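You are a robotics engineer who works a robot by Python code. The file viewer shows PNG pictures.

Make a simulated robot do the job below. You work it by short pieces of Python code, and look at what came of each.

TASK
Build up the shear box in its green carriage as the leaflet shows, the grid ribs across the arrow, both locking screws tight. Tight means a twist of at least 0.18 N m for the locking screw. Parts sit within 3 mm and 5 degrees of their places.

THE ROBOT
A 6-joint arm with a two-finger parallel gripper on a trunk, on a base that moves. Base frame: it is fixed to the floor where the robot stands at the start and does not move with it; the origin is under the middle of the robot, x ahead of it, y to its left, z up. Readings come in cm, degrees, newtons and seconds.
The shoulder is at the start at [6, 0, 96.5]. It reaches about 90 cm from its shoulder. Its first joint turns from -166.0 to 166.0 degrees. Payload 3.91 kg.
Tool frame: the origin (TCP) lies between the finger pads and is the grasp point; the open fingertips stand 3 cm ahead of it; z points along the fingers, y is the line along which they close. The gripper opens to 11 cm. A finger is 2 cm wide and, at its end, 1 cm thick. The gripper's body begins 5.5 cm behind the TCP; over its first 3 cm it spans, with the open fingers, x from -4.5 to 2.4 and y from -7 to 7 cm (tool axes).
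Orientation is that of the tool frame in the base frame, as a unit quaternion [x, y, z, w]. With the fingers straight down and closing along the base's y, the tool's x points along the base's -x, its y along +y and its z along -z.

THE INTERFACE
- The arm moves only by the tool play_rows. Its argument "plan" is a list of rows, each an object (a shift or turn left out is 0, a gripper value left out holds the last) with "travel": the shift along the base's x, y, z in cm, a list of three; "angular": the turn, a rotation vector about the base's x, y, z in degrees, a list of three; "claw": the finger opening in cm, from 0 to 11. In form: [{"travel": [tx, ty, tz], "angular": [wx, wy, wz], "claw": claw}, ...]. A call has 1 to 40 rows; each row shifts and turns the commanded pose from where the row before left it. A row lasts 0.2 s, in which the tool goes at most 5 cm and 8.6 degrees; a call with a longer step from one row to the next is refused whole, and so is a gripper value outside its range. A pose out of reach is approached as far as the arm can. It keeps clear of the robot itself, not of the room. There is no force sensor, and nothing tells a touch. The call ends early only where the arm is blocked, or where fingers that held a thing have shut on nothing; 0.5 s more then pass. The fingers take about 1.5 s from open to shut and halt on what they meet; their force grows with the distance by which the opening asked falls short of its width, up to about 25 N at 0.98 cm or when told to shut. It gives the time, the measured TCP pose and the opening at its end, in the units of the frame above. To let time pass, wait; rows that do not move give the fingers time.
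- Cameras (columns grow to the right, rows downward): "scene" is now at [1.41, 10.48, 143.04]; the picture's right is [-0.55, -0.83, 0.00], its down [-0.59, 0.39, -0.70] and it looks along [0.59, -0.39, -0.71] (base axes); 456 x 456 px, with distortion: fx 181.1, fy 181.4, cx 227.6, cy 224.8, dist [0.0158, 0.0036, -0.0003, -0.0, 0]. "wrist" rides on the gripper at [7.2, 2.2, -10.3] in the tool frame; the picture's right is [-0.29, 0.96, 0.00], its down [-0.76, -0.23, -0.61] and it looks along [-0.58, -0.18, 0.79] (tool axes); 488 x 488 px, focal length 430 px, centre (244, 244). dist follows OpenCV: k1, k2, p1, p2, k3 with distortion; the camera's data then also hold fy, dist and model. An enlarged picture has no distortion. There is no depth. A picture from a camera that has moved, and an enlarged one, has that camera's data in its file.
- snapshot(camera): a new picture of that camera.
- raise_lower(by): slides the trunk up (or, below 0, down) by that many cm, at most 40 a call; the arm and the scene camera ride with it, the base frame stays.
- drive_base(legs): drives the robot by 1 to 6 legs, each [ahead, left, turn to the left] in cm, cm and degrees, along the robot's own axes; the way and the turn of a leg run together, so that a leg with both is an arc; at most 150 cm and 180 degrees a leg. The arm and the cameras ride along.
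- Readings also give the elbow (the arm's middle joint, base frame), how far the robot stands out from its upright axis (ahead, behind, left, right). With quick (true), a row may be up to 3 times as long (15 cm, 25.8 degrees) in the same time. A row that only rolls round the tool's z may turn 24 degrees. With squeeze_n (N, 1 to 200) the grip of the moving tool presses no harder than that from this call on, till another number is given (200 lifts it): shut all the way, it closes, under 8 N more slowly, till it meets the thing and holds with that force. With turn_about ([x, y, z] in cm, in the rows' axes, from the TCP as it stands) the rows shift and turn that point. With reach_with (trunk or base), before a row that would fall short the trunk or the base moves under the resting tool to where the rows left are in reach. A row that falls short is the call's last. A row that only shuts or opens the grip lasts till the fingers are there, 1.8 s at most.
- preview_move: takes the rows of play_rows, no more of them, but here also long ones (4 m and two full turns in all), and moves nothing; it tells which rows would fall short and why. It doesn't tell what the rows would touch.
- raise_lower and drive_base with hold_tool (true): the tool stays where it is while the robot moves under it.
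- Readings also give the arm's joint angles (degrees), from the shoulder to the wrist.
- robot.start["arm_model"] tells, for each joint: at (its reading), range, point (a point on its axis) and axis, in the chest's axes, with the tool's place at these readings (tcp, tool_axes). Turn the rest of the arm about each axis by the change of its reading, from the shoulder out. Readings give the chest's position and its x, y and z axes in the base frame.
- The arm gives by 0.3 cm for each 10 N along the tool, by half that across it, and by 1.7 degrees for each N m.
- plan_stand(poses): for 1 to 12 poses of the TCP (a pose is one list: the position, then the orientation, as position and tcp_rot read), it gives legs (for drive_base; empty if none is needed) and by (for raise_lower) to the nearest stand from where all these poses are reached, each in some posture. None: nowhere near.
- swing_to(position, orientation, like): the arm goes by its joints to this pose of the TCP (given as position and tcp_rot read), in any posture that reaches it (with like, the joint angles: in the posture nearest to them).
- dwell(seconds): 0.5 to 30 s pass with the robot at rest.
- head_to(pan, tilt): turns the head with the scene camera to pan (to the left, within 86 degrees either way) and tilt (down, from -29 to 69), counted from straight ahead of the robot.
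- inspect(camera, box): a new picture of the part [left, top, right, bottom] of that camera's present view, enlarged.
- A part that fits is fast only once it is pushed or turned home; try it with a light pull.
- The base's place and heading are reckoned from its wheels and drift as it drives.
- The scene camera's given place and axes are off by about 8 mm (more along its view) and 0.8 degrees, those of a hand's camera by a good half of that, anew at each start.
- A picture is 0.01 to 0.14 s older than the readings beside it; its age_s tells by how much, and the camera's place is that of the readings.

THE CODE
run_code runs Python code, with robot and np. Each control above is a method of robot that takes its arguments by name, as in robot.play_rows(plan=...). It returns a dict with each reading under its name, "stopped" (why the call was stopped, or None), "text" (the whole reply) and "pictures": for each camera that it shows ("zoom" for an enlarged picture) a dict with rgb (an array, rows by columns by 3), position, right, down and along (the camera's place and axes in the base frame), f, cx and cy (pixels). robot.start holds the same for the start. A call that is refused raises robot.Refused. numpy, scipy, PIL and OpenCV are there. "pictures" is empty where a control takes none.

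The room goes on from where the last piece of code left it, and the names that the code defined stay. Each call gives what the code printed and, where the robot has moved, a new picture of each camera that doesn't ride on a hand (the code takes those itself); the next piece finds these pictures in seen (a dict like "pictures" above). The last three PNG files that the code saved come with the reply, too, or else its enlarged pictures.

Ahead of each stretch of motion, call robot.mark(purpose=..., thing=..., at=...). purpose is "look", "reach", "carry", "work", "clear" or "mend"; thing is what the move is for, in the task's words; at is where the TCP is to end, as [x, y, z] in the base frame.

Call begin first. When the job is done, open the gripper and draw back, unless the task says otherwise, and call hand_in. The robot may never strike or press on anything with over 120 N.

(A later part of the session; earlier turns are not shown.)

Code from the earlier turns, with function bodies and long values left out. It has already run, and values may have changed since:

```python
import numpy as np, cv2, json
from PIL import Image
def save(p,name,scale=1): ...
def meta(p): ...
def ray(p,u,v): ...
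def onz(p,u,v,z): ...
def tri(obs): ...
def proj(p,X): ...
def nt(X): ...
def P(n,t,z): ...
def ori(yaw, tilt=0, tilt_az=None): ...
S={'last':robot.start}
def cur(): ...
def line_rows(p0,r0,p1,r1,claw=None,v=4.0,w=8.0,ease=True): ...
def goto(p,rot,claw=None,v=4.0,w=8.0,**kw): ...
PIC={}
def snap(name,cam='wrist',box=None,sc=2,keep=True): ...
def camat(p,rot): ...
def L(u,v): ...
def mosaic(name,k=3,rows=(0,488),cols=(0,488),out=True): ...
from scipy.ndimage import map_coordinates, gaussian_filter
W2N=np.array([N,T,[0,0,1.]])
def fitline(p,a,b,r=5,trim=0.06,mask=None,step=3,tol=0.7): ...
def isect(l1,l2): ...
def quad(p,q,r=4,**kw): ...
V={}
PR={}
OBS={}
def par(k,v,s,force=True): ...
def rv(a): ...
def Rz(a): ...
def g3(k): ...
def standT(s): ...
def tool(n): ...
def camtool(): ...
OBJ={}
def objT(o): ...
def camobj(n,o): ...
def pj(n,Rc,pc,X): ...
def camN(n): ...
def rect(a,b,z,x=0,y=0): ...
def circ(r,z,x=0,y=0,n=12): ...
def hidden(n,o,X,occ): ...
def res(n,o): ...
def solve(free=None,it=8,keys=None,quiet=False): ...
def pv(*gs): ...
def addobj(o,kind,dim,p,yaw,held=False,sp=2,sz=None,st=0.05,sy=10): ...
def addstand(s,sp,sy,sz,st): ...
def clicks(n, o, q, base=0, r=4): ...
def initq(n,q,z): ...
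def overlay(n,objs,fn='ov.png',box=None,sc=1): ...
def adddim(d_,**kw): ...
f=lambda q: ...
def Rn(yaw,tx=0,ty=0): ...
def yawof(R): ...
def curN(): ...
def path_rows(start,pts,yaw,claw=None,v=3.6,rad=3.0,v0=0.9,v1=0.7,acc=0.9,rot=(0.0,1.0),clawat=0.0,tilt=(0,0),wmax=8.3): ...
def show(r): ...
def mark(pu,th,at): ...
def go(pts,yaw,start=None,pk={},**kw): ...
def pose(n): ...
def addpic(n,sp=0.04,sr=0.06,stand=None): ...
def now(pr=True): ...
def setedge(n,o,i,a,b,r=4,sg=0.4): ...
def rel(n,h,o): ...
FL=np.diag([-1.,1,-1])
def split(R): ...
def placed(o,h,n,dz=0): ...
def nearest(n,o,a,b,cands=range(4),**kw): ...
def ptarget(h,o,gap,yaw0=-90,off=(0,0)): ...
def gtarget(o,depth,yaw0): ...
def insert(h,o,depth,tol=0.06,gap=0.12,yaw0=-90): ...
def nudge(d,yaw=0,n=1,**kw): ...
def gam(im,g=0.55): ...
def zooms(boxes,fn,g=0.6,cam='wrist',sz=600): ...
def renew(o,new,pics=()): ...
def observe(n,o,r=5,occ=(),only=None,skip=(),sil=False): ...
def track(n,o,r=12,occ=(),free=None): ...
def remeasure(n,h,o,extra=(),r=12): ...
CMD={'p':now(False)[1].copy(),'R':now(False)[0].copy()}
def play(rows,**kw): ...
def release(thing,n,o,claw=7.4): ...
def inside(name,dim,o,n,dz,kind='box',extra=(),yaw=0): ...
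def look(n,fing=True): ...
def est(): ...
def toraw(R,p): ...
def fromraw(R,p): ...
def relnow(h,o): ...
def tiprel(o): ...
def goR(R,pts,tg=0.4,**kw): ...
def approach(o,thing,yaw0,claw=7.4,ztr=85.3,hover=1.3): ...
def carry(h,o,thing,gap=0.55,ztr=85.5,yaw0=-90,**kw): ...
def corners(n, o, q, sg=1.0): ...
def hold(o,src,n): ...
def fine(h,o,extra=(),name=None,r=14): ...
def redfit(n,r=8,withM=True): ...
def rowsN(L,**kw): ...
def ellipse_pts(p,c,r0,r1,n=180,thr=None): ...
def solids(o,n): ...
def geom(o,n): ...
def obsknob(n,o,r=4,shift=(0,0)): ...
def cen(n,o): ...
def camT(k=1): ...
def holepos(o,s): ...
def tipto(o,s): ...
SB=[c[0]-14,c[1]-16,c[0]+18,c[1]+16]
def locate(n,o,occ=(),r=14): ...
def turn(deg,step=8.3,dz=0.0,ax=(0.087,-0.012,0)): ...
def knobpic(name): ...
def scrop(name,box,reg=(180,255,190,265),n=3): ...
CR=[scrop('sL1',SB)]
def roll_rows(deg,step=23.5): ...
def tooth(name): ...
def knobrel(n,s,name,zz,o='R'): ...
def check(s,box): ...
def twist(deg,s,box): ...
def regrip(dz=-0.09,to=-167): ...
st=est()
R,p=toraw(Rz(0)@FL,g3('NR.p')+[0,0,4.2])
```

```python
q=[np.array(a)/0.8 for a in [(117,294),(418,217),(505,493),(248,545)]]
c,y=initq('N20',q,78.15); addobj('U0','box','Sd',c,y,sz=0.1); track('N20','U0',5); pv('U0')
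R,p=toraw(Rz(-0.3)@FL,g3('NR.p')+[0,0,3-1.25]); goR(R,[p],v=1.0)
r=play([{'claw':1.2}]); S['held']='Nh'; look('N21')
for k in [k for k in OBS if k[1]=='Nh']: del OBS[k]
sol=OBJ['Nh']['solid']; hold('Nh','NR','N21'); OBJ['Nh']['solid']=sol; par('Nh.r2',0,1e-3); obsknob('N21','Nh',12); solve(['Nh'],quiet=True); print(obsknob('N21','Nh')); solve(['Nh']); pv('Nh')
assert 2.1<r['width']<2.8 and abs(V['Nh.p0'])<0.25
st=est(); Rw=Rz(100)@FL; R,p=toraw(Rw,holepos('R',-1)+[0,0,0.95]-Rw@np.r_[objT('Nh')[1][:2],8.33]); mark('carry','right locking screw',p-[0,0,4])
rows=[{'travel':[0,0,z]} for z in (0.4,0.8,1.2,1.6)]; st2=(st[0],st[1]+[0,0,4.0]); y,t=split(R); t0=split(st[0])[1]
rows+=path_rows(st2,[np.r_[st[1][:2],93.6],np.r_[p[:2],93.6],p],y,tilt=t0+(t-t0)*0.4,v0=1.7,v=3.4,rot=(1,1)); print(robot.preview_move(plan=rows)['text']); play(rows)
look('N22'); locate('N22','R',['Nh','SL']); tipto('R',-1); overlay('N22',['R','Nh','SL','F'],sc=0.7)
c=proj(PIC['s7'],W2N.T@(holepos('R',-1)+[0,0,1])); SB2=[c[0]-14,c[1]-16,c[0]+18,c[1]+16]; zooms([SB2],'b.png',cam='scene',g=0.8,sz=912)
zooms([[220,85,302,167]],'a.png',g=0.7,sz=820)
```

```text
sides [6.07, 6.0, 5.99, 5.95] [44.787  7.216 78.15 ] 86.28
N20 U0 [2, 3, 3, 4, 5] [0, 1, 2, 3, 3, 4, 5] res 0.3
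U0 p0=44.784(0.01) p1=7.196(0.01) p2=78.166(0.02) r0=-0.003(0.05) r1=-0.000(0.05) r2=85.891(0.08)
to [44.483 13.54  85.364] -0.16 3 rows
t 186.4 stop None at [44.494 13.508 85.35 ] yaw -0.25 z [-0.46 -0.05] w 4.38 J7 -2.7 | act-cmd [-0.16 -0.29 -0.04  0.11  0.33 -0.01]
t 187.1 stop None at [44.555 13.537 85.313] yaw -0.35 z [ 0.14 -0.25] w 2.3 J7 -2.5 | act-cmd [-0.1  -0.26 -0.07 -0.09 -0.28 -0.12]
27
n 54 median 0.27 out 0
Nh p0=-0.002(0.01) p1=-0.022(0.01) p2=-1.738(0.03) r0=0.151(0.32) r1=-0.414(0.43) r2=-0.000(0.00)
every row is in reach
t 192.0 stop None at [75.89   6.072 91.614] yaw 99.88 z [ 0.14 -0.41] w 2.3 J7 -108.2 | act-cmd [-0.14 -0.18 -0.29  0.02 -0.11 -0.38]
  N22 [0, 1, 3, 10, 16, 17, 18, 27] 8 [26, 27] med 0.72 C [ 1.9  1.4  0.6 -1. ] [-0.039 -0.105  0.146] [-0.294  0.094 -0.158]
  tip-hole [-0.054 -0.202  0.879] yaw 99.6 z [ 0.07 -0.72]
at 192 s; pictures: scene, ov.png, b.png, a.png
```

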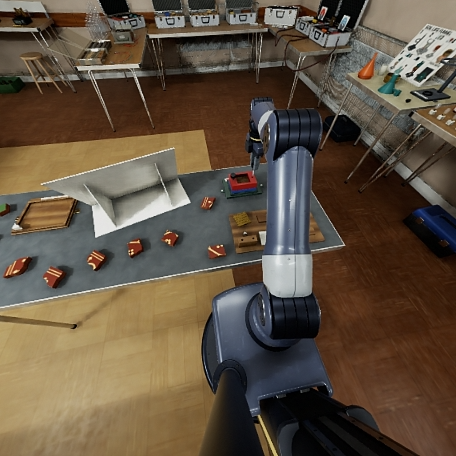

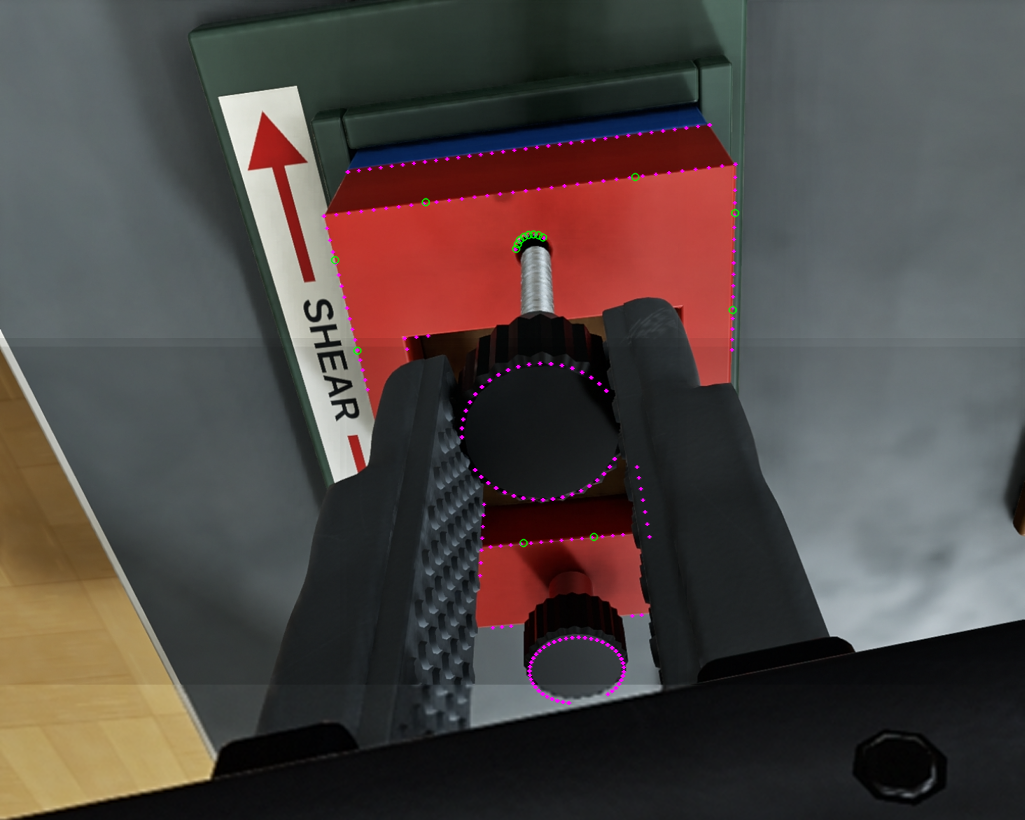

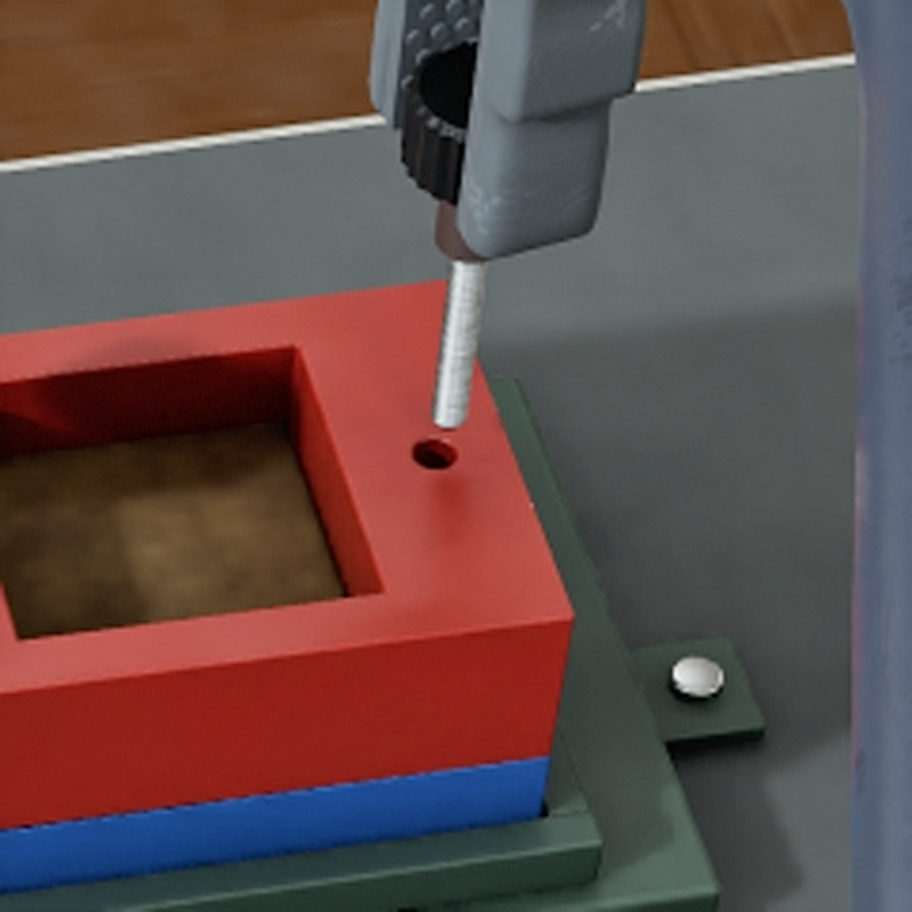

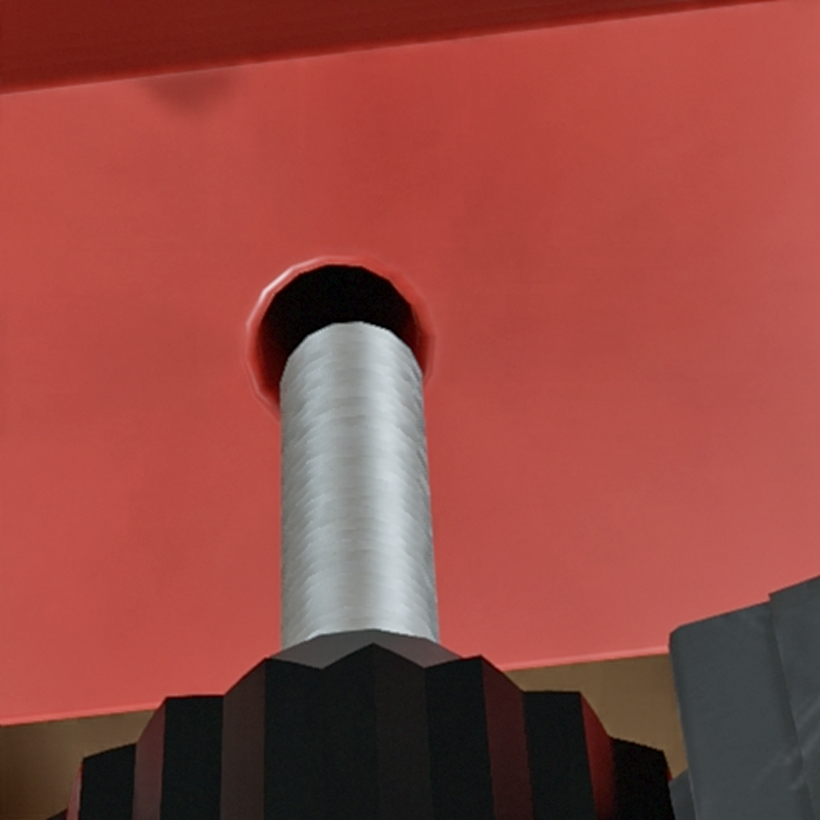

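```python
# the box may have shifted a hair in its pocket: start a fresh estimate of it
def refresh(o,pics):
    old=o+'_%d'%S['k']; S['k']+=1; OBJ[old]=dict(OBJ[o])
    for k in [k for k in V if k.split('.')[0]==o]: V[old+k[len(o):]]=V[k];PR[old+k[len(o):]]=PR[k]
    for k in [k for k in OBS if k[1]==o and k[0] not in pics]: OBS[(k[0],old)]=OBS.pop(k)
    addobj(o,OBJ[o]['kind'],OBJ[o]['dim'],g3(o+'.p'),V[o+'.r2'],sp=0.1,sz=0.03,sy=0.6)
refresh('R',['N22']); solve(); print(observe('N22','C',4,occ=['R','B2','Nh'],only=[0,1,3,16,17,19,24,25,26,27]),observe('N22','R',4,occ=['Nh','SL'],skip=[12,13,14,15])); solve(); pv('R','N22','C')
o,d=ray(camT(),255.23,124.15); TIP=o+d*(8.26-o[2])/d[2]; print(TIP,objT('Nh')[1]); e=tipto('R',-1)
R,p=est(); tl=np.degrees(R[:2,2]); 
off=W2N.T@(R@TIP); a=W2N.T@np.array([-tl[1],tl[0],0])*0.5
d=np.array([-e[0]*0.9,(0.17-e[1])/2*0.9,0.3-e[2]]); CMD['p']=CMD['p']+R@TIP-rv(W2N@a)@R@TIP
play([{'travel':[float(x) for x in W2N.T@d/2],'angular':[float(x) for x in a/2]}]*2,turn_about=[float(x) for x in off])
look('N23'); locate('N23','R',['Nh','SL']); e=tipto('R',-1)
zooms([SB2],'b.png',cam='scene',g=0.8,sz=912); zooms([[220,85,302,167]],'a.png',g=0.7,sz=820)
```

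```text
n 3504 median 0.35 out 50
[1, 3, 17, 19, 25, 26, 27] [0, 1, 3, 4, 10, 16, 17, 18, 27]
n 3516 median 0.35 out 52
R p0=75.654(0.02) p1=10.641(0.03) p2=82.561(0.03) r0=0.004(0.05) r1=-0.000(0.05) r2=-90.342(0.15)
N22 p0=0.003(0.03) r0=-0.030(0.08) p1=-0.168(0.04) r1=0.095(0.09) p2=0.079(0.03) r2=0.087(0.06) w=2.300(0.25)
C p0=75.792(0.02) p1=10.670(0.03) p2=77.890(0.03) r0=0.008(0.04) r1=0.089(0.04) r2=90.091(0.04)
[ 0.041 -0.012  8.26 ] [ 0.01  -0.022  1.729]
  tip-hole [-0.068 -0.141  0.907] yaw 99.8 z [ 0.06 -0.44]
t 192.6 stop None at [75.974  6.148 91.207] yaw 100.02 z [ 0.02 -0.38] w 2.3 J7 -108.1 | act-cmd [-0.13 -0.21 -0.09 -0.17 -0.01 -0.24]
  N23 [0, 1, 3, 8, 10, 16, 17, 18, 19] 10 [26, 27] med 0.23 C [ 0.   0.  -0.4 -0.1] [-0.056 -0.105 -0.088] [-0.051  0.106 -0.063]
  tip-hole [-0.062  0.     0.333] yaw 99.8 z [-0.07 -0.43]
at 193 s; pictures: scene, b.png, a.png
```

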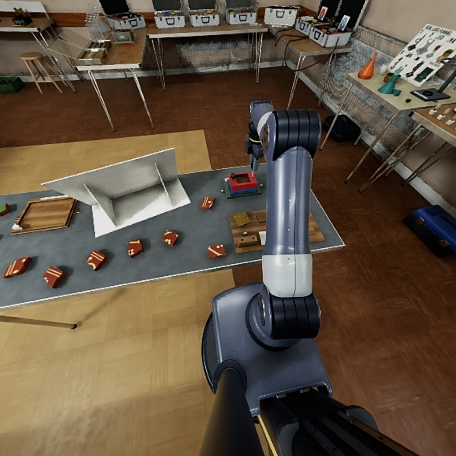

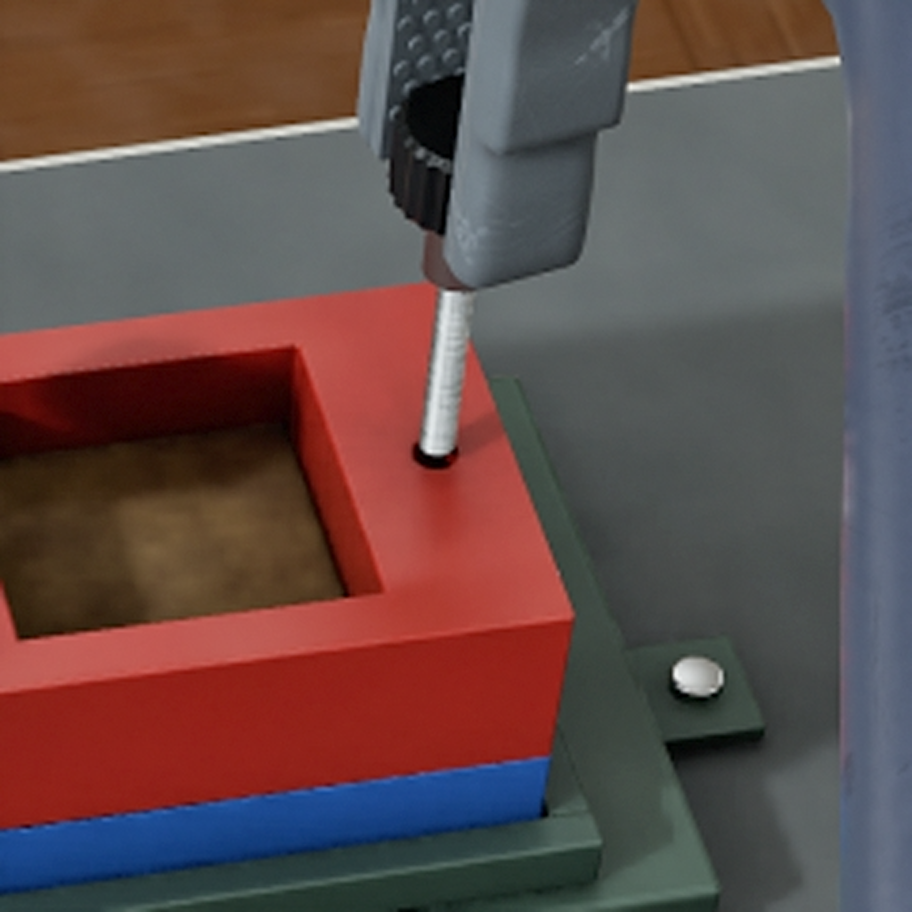

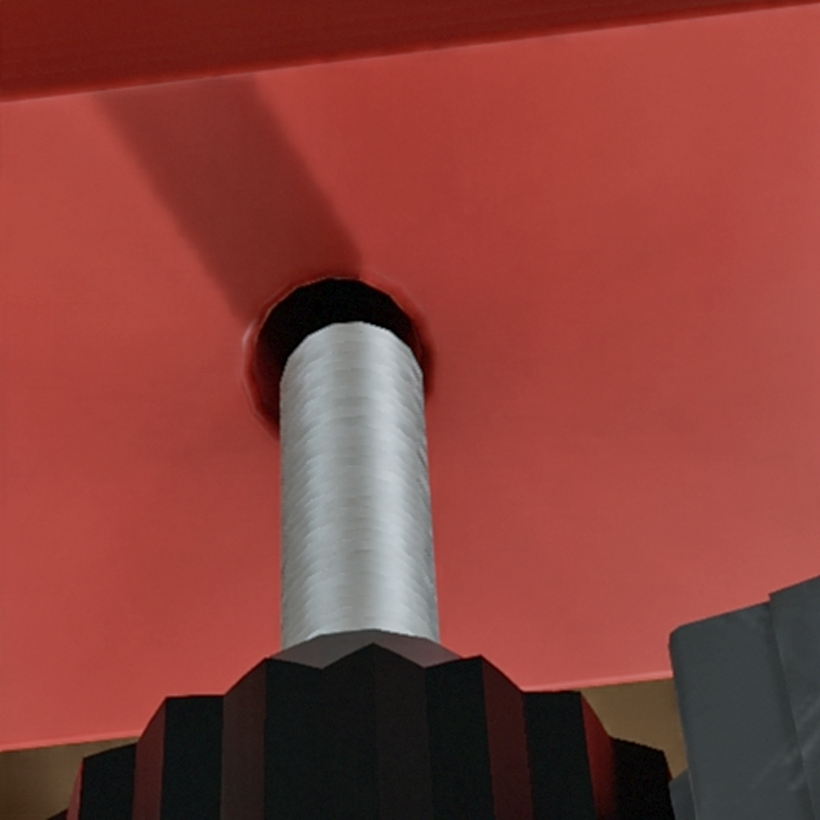

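```python
rowsN([[0.055,0.01,-0.06],[0,0,-0.15],[0,0,-0.25],[0,0,-0.35]])
look('N24'); locate('N24','R',['Nh','SL']); e=tipto('R',-1); zooms([[220,85,302,167]],'a.png',g=0.7,sz=500)
if e[2]<-0.33:
    mark('work','right locking screw',est()[1]-[0,0,3])
    d=-3.3-e[2]; rowsN([[-e[0]*0.5,-e[1]*0.5,d*0.2]]+[[0,0,d*k] for k in (0.27,0.24,0.15,0.08,0.06)])
    look('N25'); locate('N25','R',['Nh','SL']); e=tipto('R',-1); knobrel('N25',-1,'Nx',3.5)
zooms([SB2],'b.png',cam='scene',g=0.8,sz=600)
```

```text
t 193.7 stop None at [76.02   6.151 90.332] yaw 100.01 z [ 0.03 -0.5 ] w 2.3 J7 -108.0 | act-cmd [-0.13 -0.22 -0.16 -0.29 -0.02 -0.25]
  N24 [0, 1, 2, 3, 10, 16, 17, 18, 25] 11 [26, 27] med 0.81 C [ 0.3  0.4 -0.3 -0.3] [-0.007 -0.08   0.019] [ 0.135  0.107 -0.047]
  tip-hole [ 0.034  0.037 -0.436] yaw 99.8 z [-0.07 -0.36]
t 195.1 stop None at [76.122  6.066 87.608] yaw 99.89 z [ 0.06 -0.38] w 2.3 J7 -108.1 | act-cmd [-0.02 -0.28 -0.02 -0.17 -0.05 -0.38]
  N25 [0, 1, 3, 10] 4 [26, 27] med 1.29 C [-1.  -0.2 -0.5  0.3] [-0.142 -0.083  0.086] [0.094 0.015 0.129]
  tip-hole [ 0.02  -0.039 -3.093] yaw 99.9 z [ 0.06 -0.28]
  knob-hole [ 0.011 -0.012  3.482] 29 pad-knob [-0.017  0.039 -0.816]
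at 195 s; pictures: scene, a.png, b.png
```

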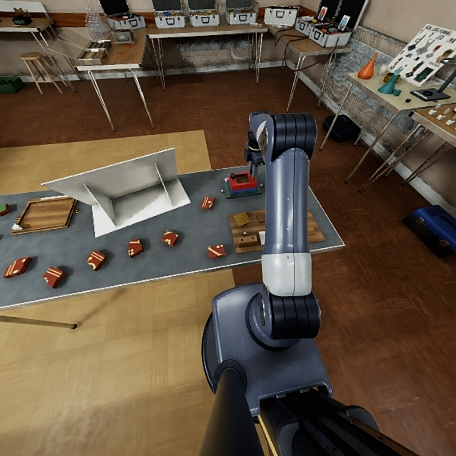

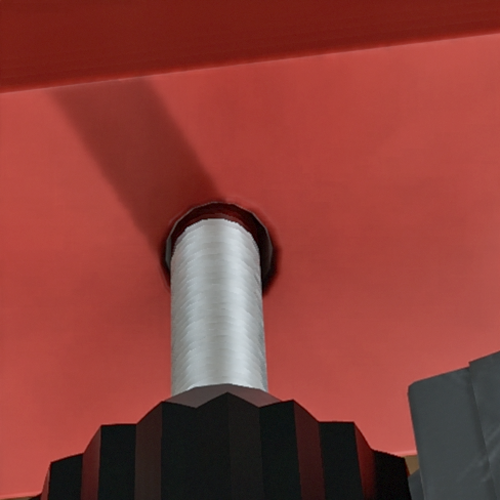

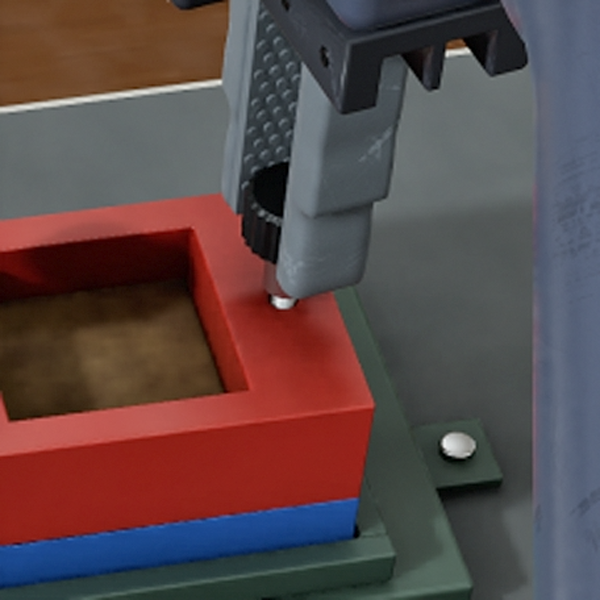

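```python
k0=knobpic('k0'); play([{'travel':[0,0,-0.1]}]+roll_rows(275,16)); k1=knobpic('k1'); e=check(-1,SB2); print(tooth('k0'),tooth('k1'))
def regrip(dz=-0.09,to=-167,xy=(0,0),claw=1.2):
    j=S['last']['joint angles'][-1]
    play([{'travel':[float(x) for x in W2N.T@np.r_[xy,dz]],'claw':3.6},{'claw':3.6}]+roll_rows(to-j)+[{'claw':claw}])
regrip(0.1); adv,sl=twist(334,-1,SB2)
if adv>0.065 and abs(sl)<1.5:
    regrip(-0.09); adv,sl=twist(334,-1,SB2)
```

```text
t 199.5 stop None at [76.026  6.119 87.677] yaw -174.68 z [ 0.37 -0.07] w 2.3 J7 166.2 | act-cmd [-0.11 -0.23  0.15 -0.06 -0.16  0.06]
  N114 [0, 1, 3, 3, 8, 9, 10, 11] 8 [] med 0.82 C  [-0.014 -0.178 -0.04 ] [0.017 0.182 0.056]
  knob-hole [0.06  0.014 3.403] 32 pad-knob [-0.027 -0.018 -0.794]
(np.float64(6.464558038119499), np.float64(150.2951149596975)) (np.float64(6.726740008235577), np.float64(184.38414630448338))
t 204.1 stop None at [76.113  6.125 87.628] yaw 158.47 z [ 0.06 -0.14] w 2.3 J7 -166.8 | act-cmd [-0.02 -0.22  0.   -0.04  0.13  0.01]
t 207.7 stop None at [76.092  6.053 87.502] yaw -175.86 z [ 0.31 -0.14] w 2.3 J7 167.5 | act-cmd [-0.05 -0.3  -0.12 -0.13 -0.1  -0.32]
  N115 [0, 1, 3, 3, 8, 9, 10, 11] 8 [] med 1.05 C  [-0.022 -0.103 -0.011] [0.05  0.199 0.136]
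  knob-hole [0.054 0.015 3.311] 31 pad-knob [ 0.035 -0.012 -0.847]
  ADV 0.093 of 0.093  slip -0.2 [ 3.4 74.3] [  3.1 203.8]
t 212.4 stop None at [76.084  6.004 87.517] yaw 158.63 z [ 0.04 -0.18] w 2.29 J7 -167.0 | act-cmd [-0.05 -0.35 -0.02 -0.08  0.14 -0.34]
t 216.0 stop None at [75.974  6.092 87.422] yaw -175.49 z [ 0.18 -0.04] w 2.27 J7 167.2 | act-cmd [-0.16 -0.26 -0.11 -0.03  0.03 -0.46]
  N116 [0, 1, 3, 3, 8, 9, 10, 11] 8 [] med 1.02 C  [ 0.05  -0.154 -0.035] [0.021 0.199 0.116]
  knob-hole [0.047 0.009 3.197] 30 pad-knob [-0.011 -0.014 -0.838]
  ADV 0.113 of 0.093  slip -0.5 [13.9 52.7] [ 13.4 192.5]
at 216 s; pictures: scene, b.png, a.png
```

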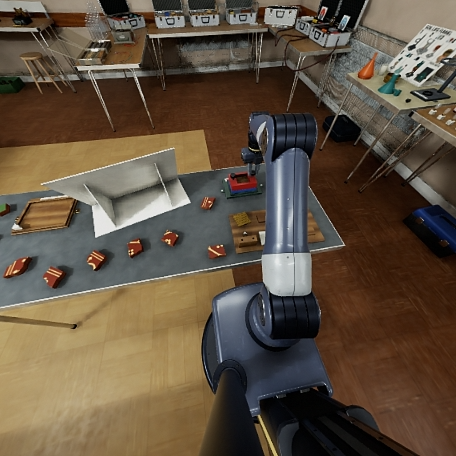

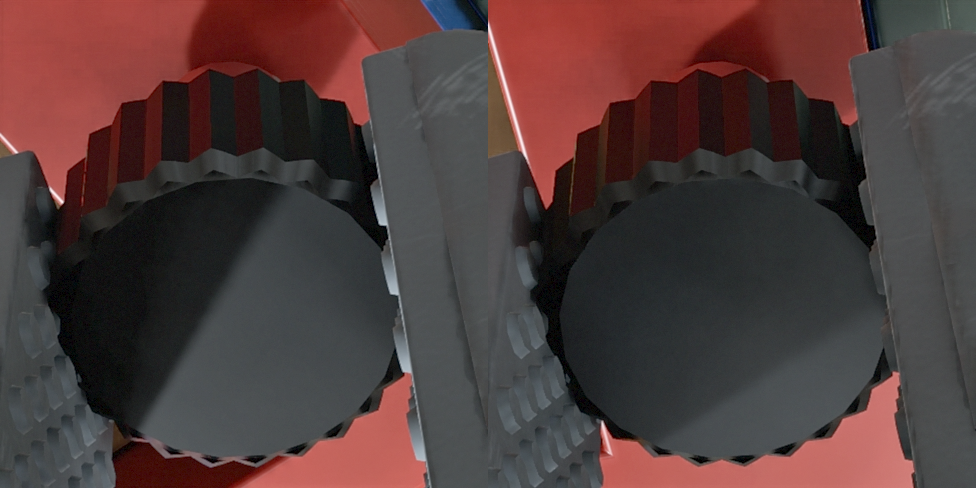

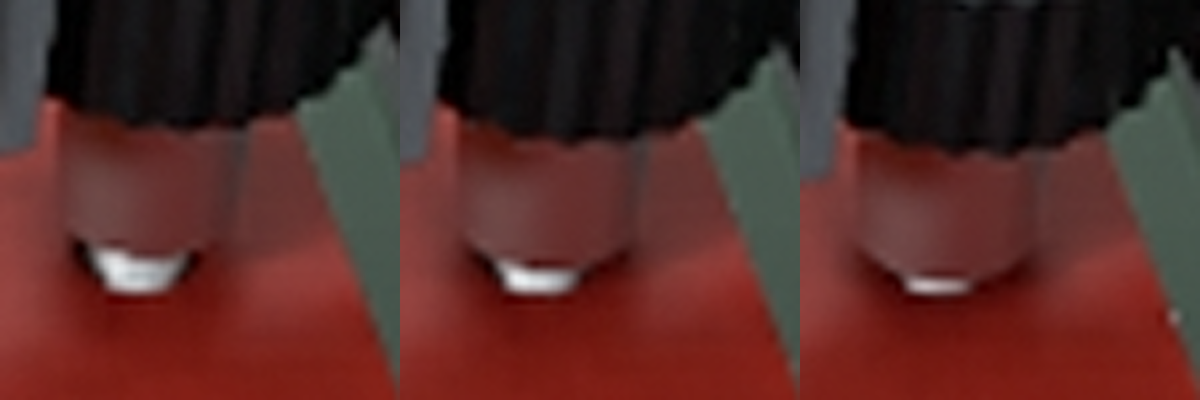

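```python
regrip(-0.09,claw=0); adv,sl=twist(334,-1,SB2)
if adv>0.06 and abs(sl)<2:
    regrip(-0.09,claw=0); k0=knobpic('k0'); ph=tooth('k0'); print(ph)
    play(roll_rows(200)); k1=knobpic('k1'); print(tooth('k1')); check(-1,SB2)
    Image.fromarray(gam(np.hstack([k0,k1]),0.6)).save('b.png'); Image.fromarray(np.hstack(CR[-3:])).resize((1200,400)).save('a.png')
```

```text
t 220.9 stop None at [75.973  6.077 87.355] yaw 158.71 z [ 0.09 -0.27] w 2.26 J7 -167.0 | act-cmd [-0.16 -0.27 -0.09 -0.17  0.1  -0.46]
t 224.5 stop None at [76.061  6.108 87.379] yaw -175.26 z [ 0.09 -0.19] w 2.24 J7 166.8 | act-cmd [-0.08 -0.24 -0.07 -0.18  0.12 -0.43]
  N117 [0, 1, 3, 3, 8, 9, 10, 11] 8 [] med 0.98 C  [-0.036 -0.165 -0.104] [0.093 0.174 0.219]
  knob-hole [0.061 0.008 3.118] 27 pad-knob [-0.027 -0.012 -0.87 ]
  ADV 0.080 of 0.093  slip 0.1 [ 9.1 28.7] [  9.2 183.8]
t 229.2 stop None at [76.055  6.064 87.254] yaw 158.65 z [ 0.24 -0.21] w 2.25 J7 -167.0 | act-cmd [-0.08 -0.29 -0.1  -0.11 -0.05 -0.31]
(np.float64(5.535909059551199), np.float64(82.33828501669286))
t 231.6 stop None at [76.025  6.144 87.292] yaw -40.61 z [-0.5   0.18] w 2.26 J7 32.0 | act-cmd [-0.11 -0.21 -0.06  0.02  0.35  0.43]
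(np.float64(12.144611082124298), np.float64(60.292962269514575))
  N118 [0, 1, 3, 8, 8, 9, 11] 7 [] med 0.78 C  [-0.025 -0.185 -0.132] [0.022 0.022 0.106]
  knob-hole [ 0.03  -0.027  2.978] 21 pad-knob [-0.039  0.051 -0.845]
at 232 s; pictures: scene, b.png, a.png
```

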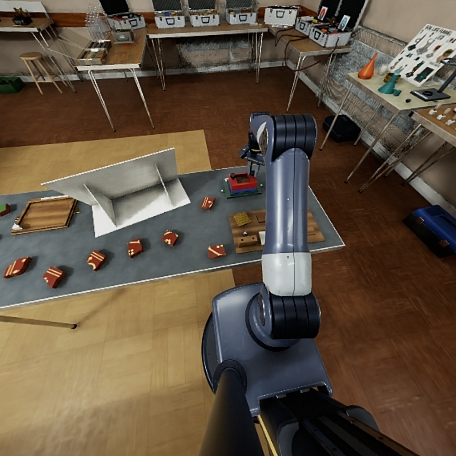

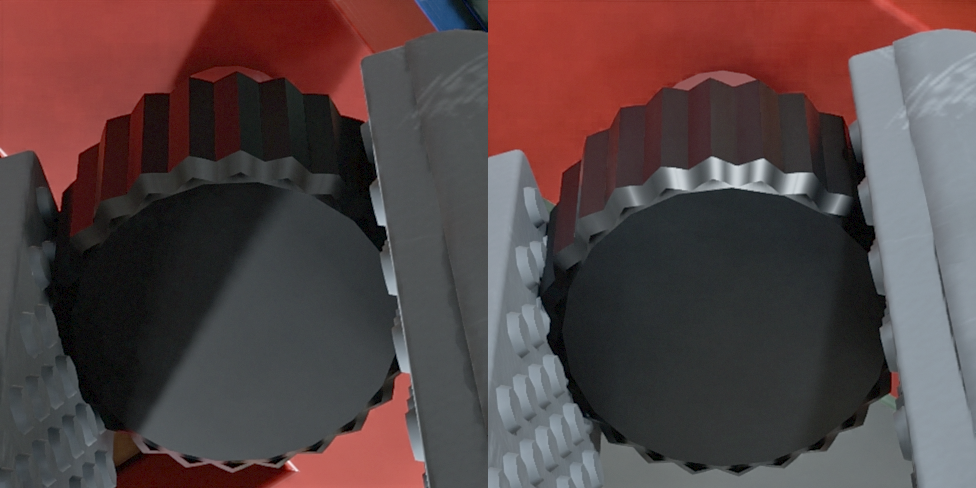

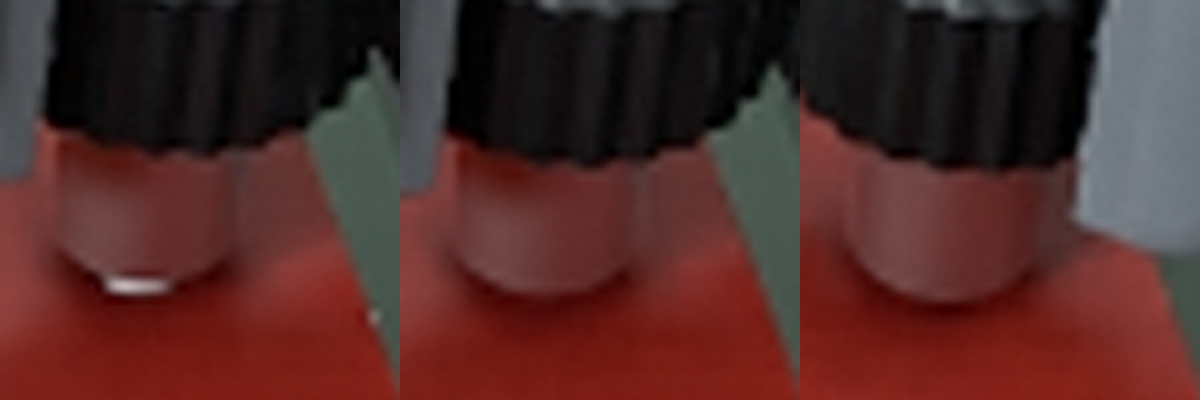

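```python
k0=knobpic('k0'); y0=yawof(now()[0]); play(roll_rows(35,18)); k1=knobpic('k1'); y1=yawof(now()[0]); print(y0-y1,tooth('k0'),tooth('k1'))
Image.fromarray(gam(np.hstack([k0,k1]),0.6)).save('b.png'); CR.append(scrop('sR9',SB2)); Image.fromarray(np.hstack(CR[-2:])).resize((800,400)).save('a.png')
```

```text
now [76.025  6.144 87.292] yaw -40.61 z [-0.5   0.18]
t 232.7 stop None at [75.973  6.184 87.359] yaw -75.96 z [0.05 0.2 ] w 2.25 J7 67.2 | act-cmd [-0.16 -0.17  0.   -0.01 -0.08  0.07]
  now [75.973  6.184 87.359] yaw -75.96 z [0.05 0.2 ]
35.355691392417974 (np.float64(10.937570328608754), np.float64(184.5078935239866)) (np.float64(10.759111587575251), np.float64(168.66310961778356))
at 233 s; pictures: scene, b.png, a.png
```

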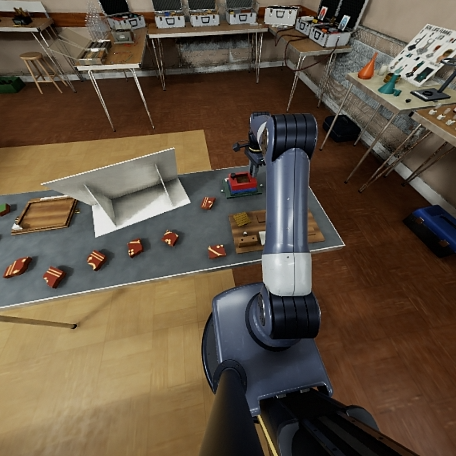

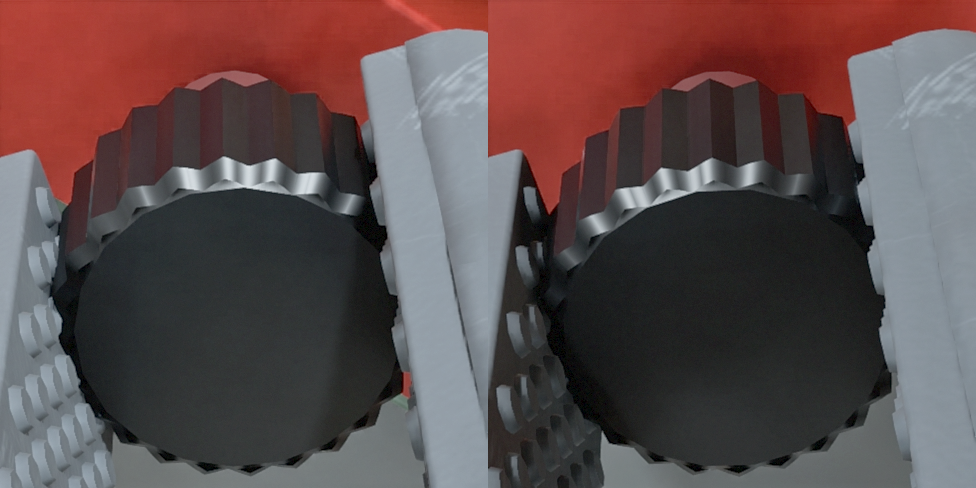

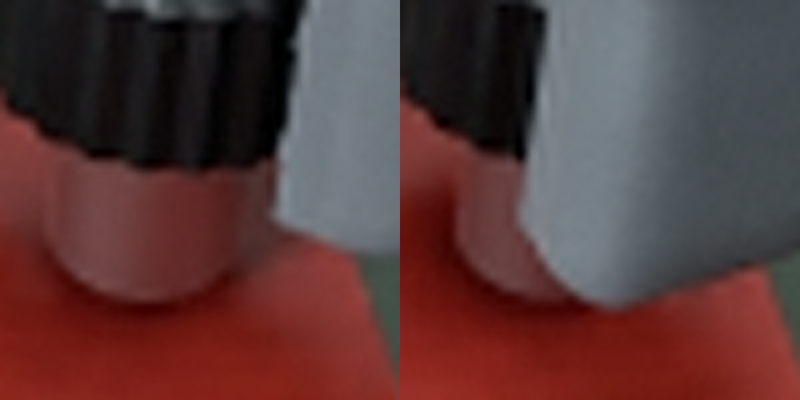

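```python
def steps(n,deg=6):
    out=[]; knobpic('k0'); a=tooth('k0')[0]; j=S['last']['joint angles'][-1]
    for i in range(n):
        r=play([{'angular':[0,0,-deg]}]); k=knobpic('k1'); b=tooth('k1'); sl=(b[0]-a+4)%15-4; print('   turned %.1f slip %.1f'%(r['joint angles'][-1]-j,sl),round(b[1])); a=b[0]; j=r['joint angles'][-1]; out.append(sl)
    Image.fromarray(gam(np.hstack([PIC['k0']['rgb'],k]),0.6)).save('b.png'); return out
steps(3)
```

```text
t 233.2 stop None at [76.02   5.966 87.403] yaw -81.90 z [-0.03  0.18] w 2.32 J7 73.2 | act-cmd [-0.12 -0.38  0.05 -0.03  0.03  0.14]
   turned 6.0 slip 5.8 161
t 233.7 stop None at [76.009  6.086 87.252] yaw -87.96 z [0.04 0.18] w 2.3 J7 79.3 | act-cmd [-0.13 -0.26 -0.1  -0.03 -0.02  0.08]
   turned 6.1 slip 5.5 161
t 234.2 stop None at [76.014  6.208 87.318] yaw -94.22 z [-0.01  0.31] w 2.31 J7 85.5 | act-cmd [-0.12 -0.14 -0.04  0.1   0.05 -0.19]
   turned 6.2 slip 6.5 192
at 234 s; pictures: scene, b.png
```

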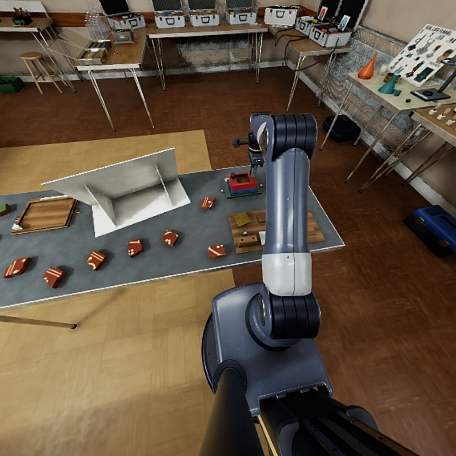

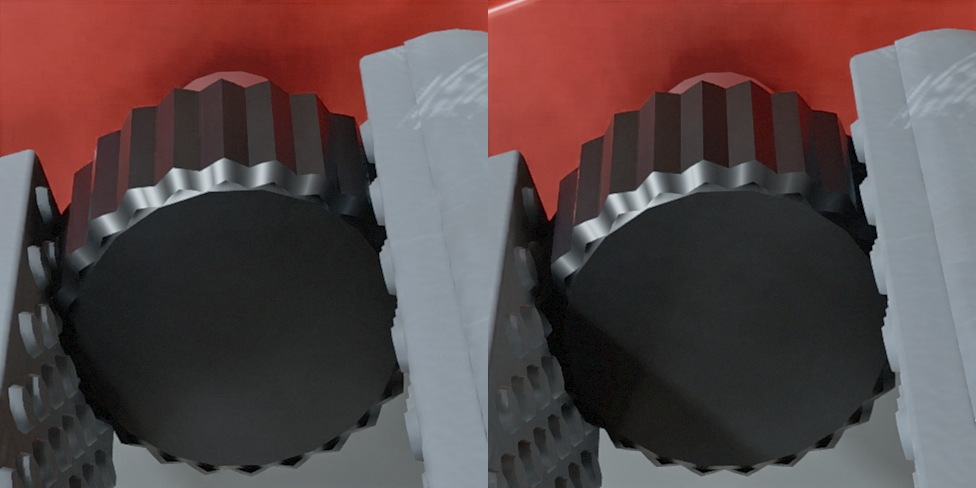

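```python
st=est(); mark('clear','right locking screw',st[1]+[0,0,4]); play([{'claw':4.4}]); S['held']=None
addobj('SR','knob','Nd',holepos('R',-1)+[0.03,0.0,3.08],0); OBJ['SR']['solid']=OBJ['SL']['solid']; S['occ']=['SL','SR']
look('N30',fing=False); locate('N30','R',S['occ'])
R,p=gtarget('G0',-1.3,13); st=est(); mark('reach','second grid plate',p-[0,0,1.6])
goR(R,[np.r_[st[1][:2],91],np.r_[p[:2],87.5],p],claw=7.4,clawat=3,rot=(2,0.8))
look('G1'); observe('G1','G0',9,only=[0,1,3,8,9,18,19]); solve(['G1'],quiet=True); observe('G1','G0',3); solve(['G1']); pv('G1'); e=tiprel('G0'); overlay('G1',['G0','F'],sc=0.8)
```

```text
t 235.0 stop None at [76.037  6.031 87.304] yaw -94.24 z [-0.1   0.21] w 4.39 J7 85.5 | act-cmd [-0.1  -0.32 -0.05  0.    0.14 -0.21]
  N30 [1, 3, 8, 9, 11] 5 [26, 27] med 1.02 C [-0.5 -0.2 -0.   1.9] [-0.061 -0.091 -0.012] [ 0.132 -0.181  0.303]
to [55.991 15.356 82.491] 13.28 16 rows
t 238.8 stop None at [55.917 15.422 82.474] yaw 12.87 z [0.08 0.19] w 7.39 J7 -12.5 | act-cmd [-0.24 -0.34 -0.08 -0.02  0.11 -0.31]
n 64 median 0.33 out 2
G1 p0=-0.009(0.01) r0=0.044(0.07) p1=0.066(0.01) r1=-0.060(0.06) p2=-0.020(0.01) r2=-0.027(0.04) w=7.395(0.00)
  tip-top [-0.075  0.145  1.264] dyaw -0.44 z [0.16 0.23]
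at 239 s; pictures: scene, ov.png
```

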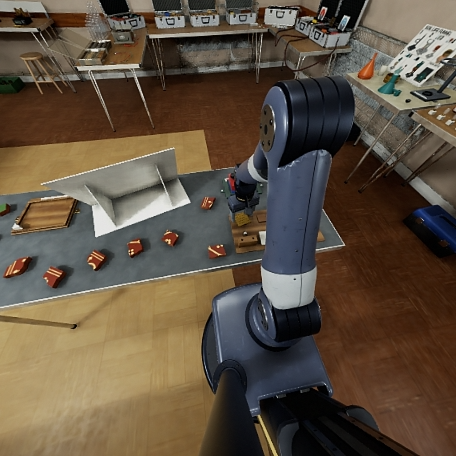

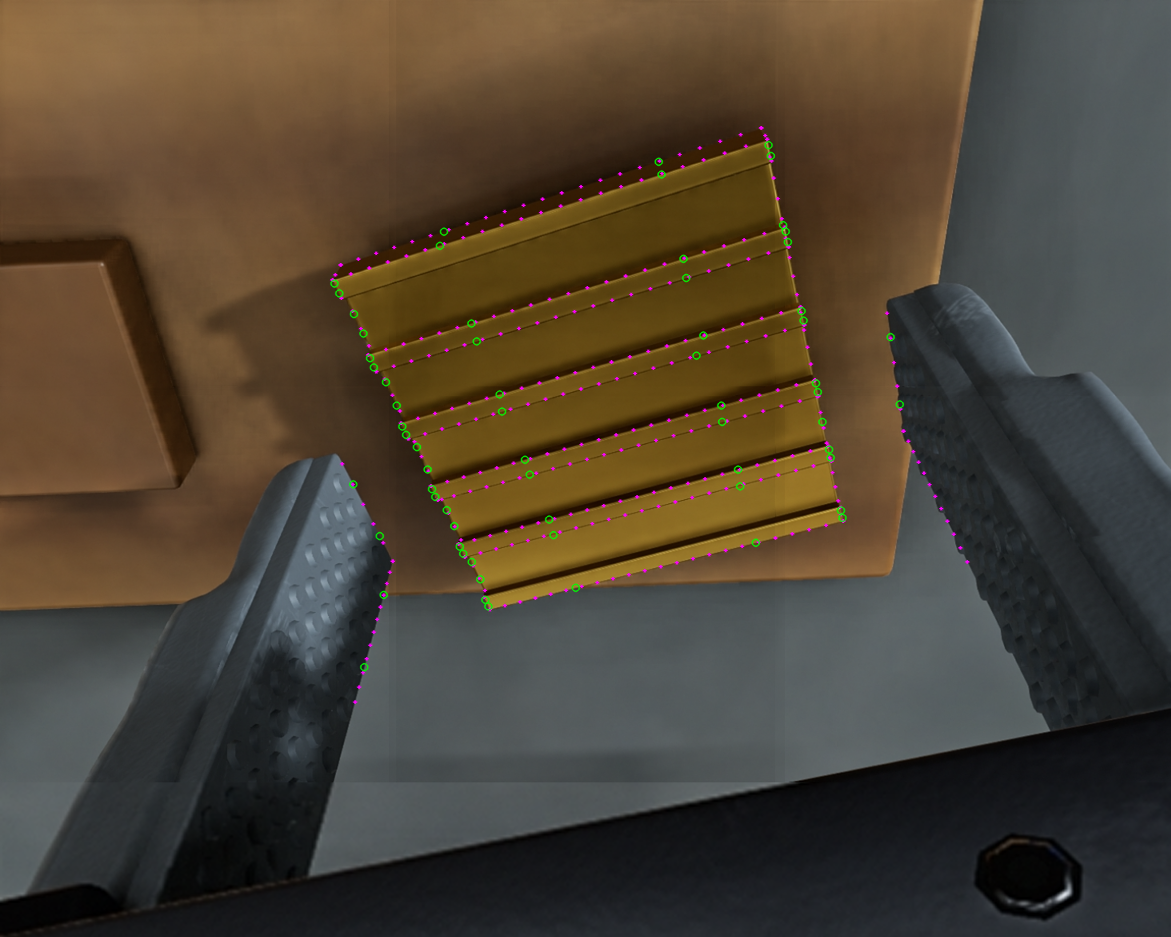

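```python
R,p=gtarget('G0',0.27,13); goR(R,[p],v=0.7)
look('G2'); observe('G2','G0',7,only=[0,1,3,8,9,18,19]); solve(['G2'],quiet=True); observe('G2','G0',3); solve(['G2']); e=tiprel('G0')
assert -0.4<e[2]<-0.17 and np.abs(e[:2]).max()<0.25
r=play([{'claw':5.2}]); S['held']='Gh'; look('G3'); hold('Gh','G0','G2'); track('G3','Gh',7); pv('Gh')
assert 5.8<r['width']<6.05 and abs(V['Gh.p2']+2.73)<0.13
def carry2(h,thing,gap=3.7):
    st=est(); R,p=ptarget(h,'R',gap); mark('carry',thing,p-[0,0,gap]); u=p[:2]-st[1][:2]; u/=np.linalg.norm(u)
    return goR(R,[st[1]+[0,0,6.5],np.r_[p[:2]-u*7,p[2]+1.8],p+[0,0,1.5],p],rot=(2.0,1.5),v=3.2)
carry2('Gh','second grid plate')
look('G4'); locate('G4','R',['Gh','SL','SR']); refresh('R',['G4']); print(obsknob('G4','SL',8)); del OBS[('G4','SL')]; solve(); pv('R','G4'); observe('G4','Gh',4,only=range(12),sil=True); print(res('G4','Gh').round(1)); relnow('Gh','R'); overlay('G4',['Gh','R','SL','SR','C','F'],sc=0.8)
```

```text
to [55.99  15.356 80.921] 13.28 3 rows
t 239.6 stop None at [56.032 15.359 80.97 ] yaw 13.42 z [0.12 0.13] w 7.39 J7 -13.1 | act-cmd [-0.2  -0.27 -0.05  0.02  0.01 -0.2 ]
n 64 median 0.38 out 2
  tip-top [ 0.056  0.041 -0.181] dyaw 0.01 z [0.2  0.17]
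t 240.4 stop None at [56.07  15.479 80.994] yaw 13.35 z [0.08 0.27] w 5.97 J7 -13.2 | act-cmd [-0.16 -0.15 -0.02  0.16  0.04 -0.27]
G3 Gh [0, 1, 3, 3, 3, 3, 3, 8, 9, 10, 11] [0, 1, 2, 3, 3, 3, 3, 3, 6, 8, 9, 10, 11, 13, 14, 15, 16, 17, 18, 19, 20, 21, 22, 23, 24, 25, 26, 27] res 4.2
Gh p0=0.015(0.00) p1=-0.005(0.00) p2=-2.773(0.01) r0=-0.123(0.14) r1=0.237(0.08) r2=0.003(0.04)
to [76.005 10.69  89.565] -90.22 16 rows
t 244.0 stop None at [75.981 10.549 89.491] yaw -90.37 z [-0.1   0.15] w 5.97 J7 86.0 | act-cmd [-0.19 -0.3  -0.1   0.09  0.03 -0.42]
  G4 [1, 3, 9, 10, 10, 11] 6 [27] med 1.07 C [1.3 6.4] [-0.018 -0.021 -0.007] [-0.028 -0.209  0.49 ]
29
n 3790 median 0.35 out 58
R p0=75.712(0.02) p1=10.651(0.07) p2=82.567(0.03) r0=-0.004(0.05) r1=-0.004(0.05) r2=-90.856(0.10)
G4 p0=0.074(0.03) r0=0.010(0.10) p1=-0.010(0.07) r1=-0.008(0.10) p2=-0.028(0.04) r2=0.025(0.08) w=5.970(0.25)
[-1.9 -1.7  2.  -0.8  0.1 -1.3 -1.8 -0.9  2.3  1.9 -2.  -1.9  1.3  1.2  2.   2.2  0.5 -0.   1.5  1.6 -0.1 -0.7]
  rel [-0.029 -0.149  3.602] dyaw 0.41 tilt [ 0.17 -0.41]
at 244 s; pictures: scene, ov.png
```

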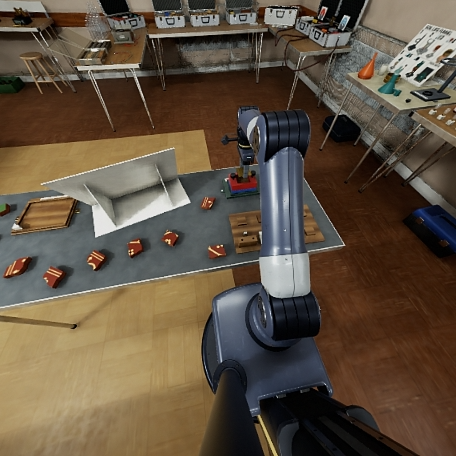

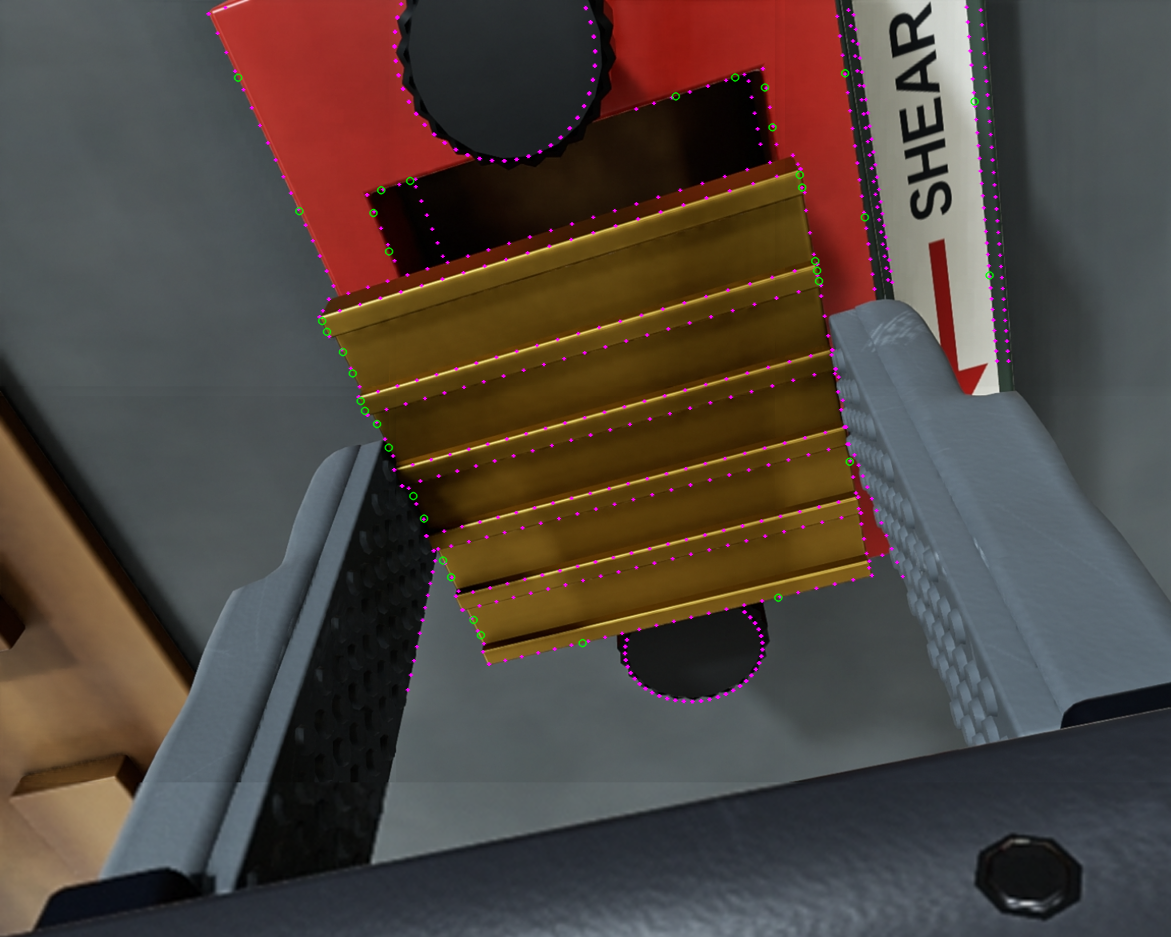

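```python
for nm,s in(('SL',1),('SR',-1)):
    sol=OBJ[nm]['solid']; addobj(nm,'knob','Nd',holepos('R',s)+[0,0,3.05],0,sp=0.05,sz=0.08,sy=1e-3); OBJ[nm]['solid']=sol
print(obsknob('G4','SL',8)); solve(['SL'],quiet=True); obsknob('G4','SL',3); observe('G4','Gh',3); solve(); pv('SL','Gh')
R,p=ptarget('Gh','R',0.45); goR(R,[p+[0,0,2.6],p],v=0.9,v0=0.4,rad=0.3,rot=(0,2.4))
def fine2(h,full=False):
    S['k']+=1; n='F%d'%S['k']; look(n); addpic(n,0.1,0.1)
    observe(n,h,4,only=range(12),sil=True); sl=np.percentile(np.abs(res(n,h)),75) if len(OBS[(n,h)])>2 else 99
    if sl>3.5:
        print('SLIP',sl)
        for k in [k for k in OBS if k[1]==h]: del OBS[k]
        track(n,h,9); pv(h)
    else: del OBS[(n,h)]
    locate(n,'R',[h,'SL','SR']); k=obsknob(n,'SL',6); solve(None if full else [n],quiet=True); print('  held',round(sl,1),'knob',k,np.abs(res(n,'SL')).mean().round(2),'R',res(n,'R').round(1)); return relnow(h,'R')
e,dy=fine2('Gh',True); pv('R','SL'); overlay(S['corr'],['Gh','R','SL','SR','C','F'],sc=0.8)
```

```text
31
n 3912 median 0.35 out 59
SL p0=75.773(0.03) p1=15.377(0.04) p2=85.626(0.04) r0=0.001(0.05) r1=-0.000(0.05) r2=-0.000(0.00)
Gh p0=0.020(0.02) p1=-0.011(0.00) p2=-2.780(0.03) r0=-0.085(0.10) r1=0.148(0.08) r2=0.025(0.04)
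to [76.081 10.703 86.318] -90.75 4 rows
t 245.2 stop None at [75.915 10.75  86.358] yaw -90.70 z [-0.14  0.1 ] w 5.97 J7 86.7 | act-cmd [-0.28 -0.26 -0.09  0.17  0.13 -0.35]
  F20 [0, 0, 1, 2, 3, 3, 9, 9, 10] 10 [27] med 0.77 C [2.  0.9] [ 0.093  0.008 -0.021] [ 0.012 -0.174 -0.042]
  held 1.8 knob 30 0.86 R [ -0.6   0.2  -0.3  -0.  -25.  -19.9  -0.5  -0.7   1.5  -0.2   7.7   7.1  -0.5  -0.6  -1.8  -2.3   0.5  -0.1  -0.2  -0.1]
  rel [-0.039  0.079  0.48 ] dyaw -0.08 tilt [ 0.25 -0.3 ]
R p0=75.715(0.02) p1=10.639(0.04) p2=82.570(0.03) r0=-0.015(0.04) r1=-0.018(0.05) r2=-90.799(0.08)
SL p0=75.765(0.02) p1=15.378(0.04) p2=85.661(0.03) r0=0.001(0.05) r1=0.006(0.05) r2=0.000(0.00)
at 245 s; pictures: scene, ov.png
```

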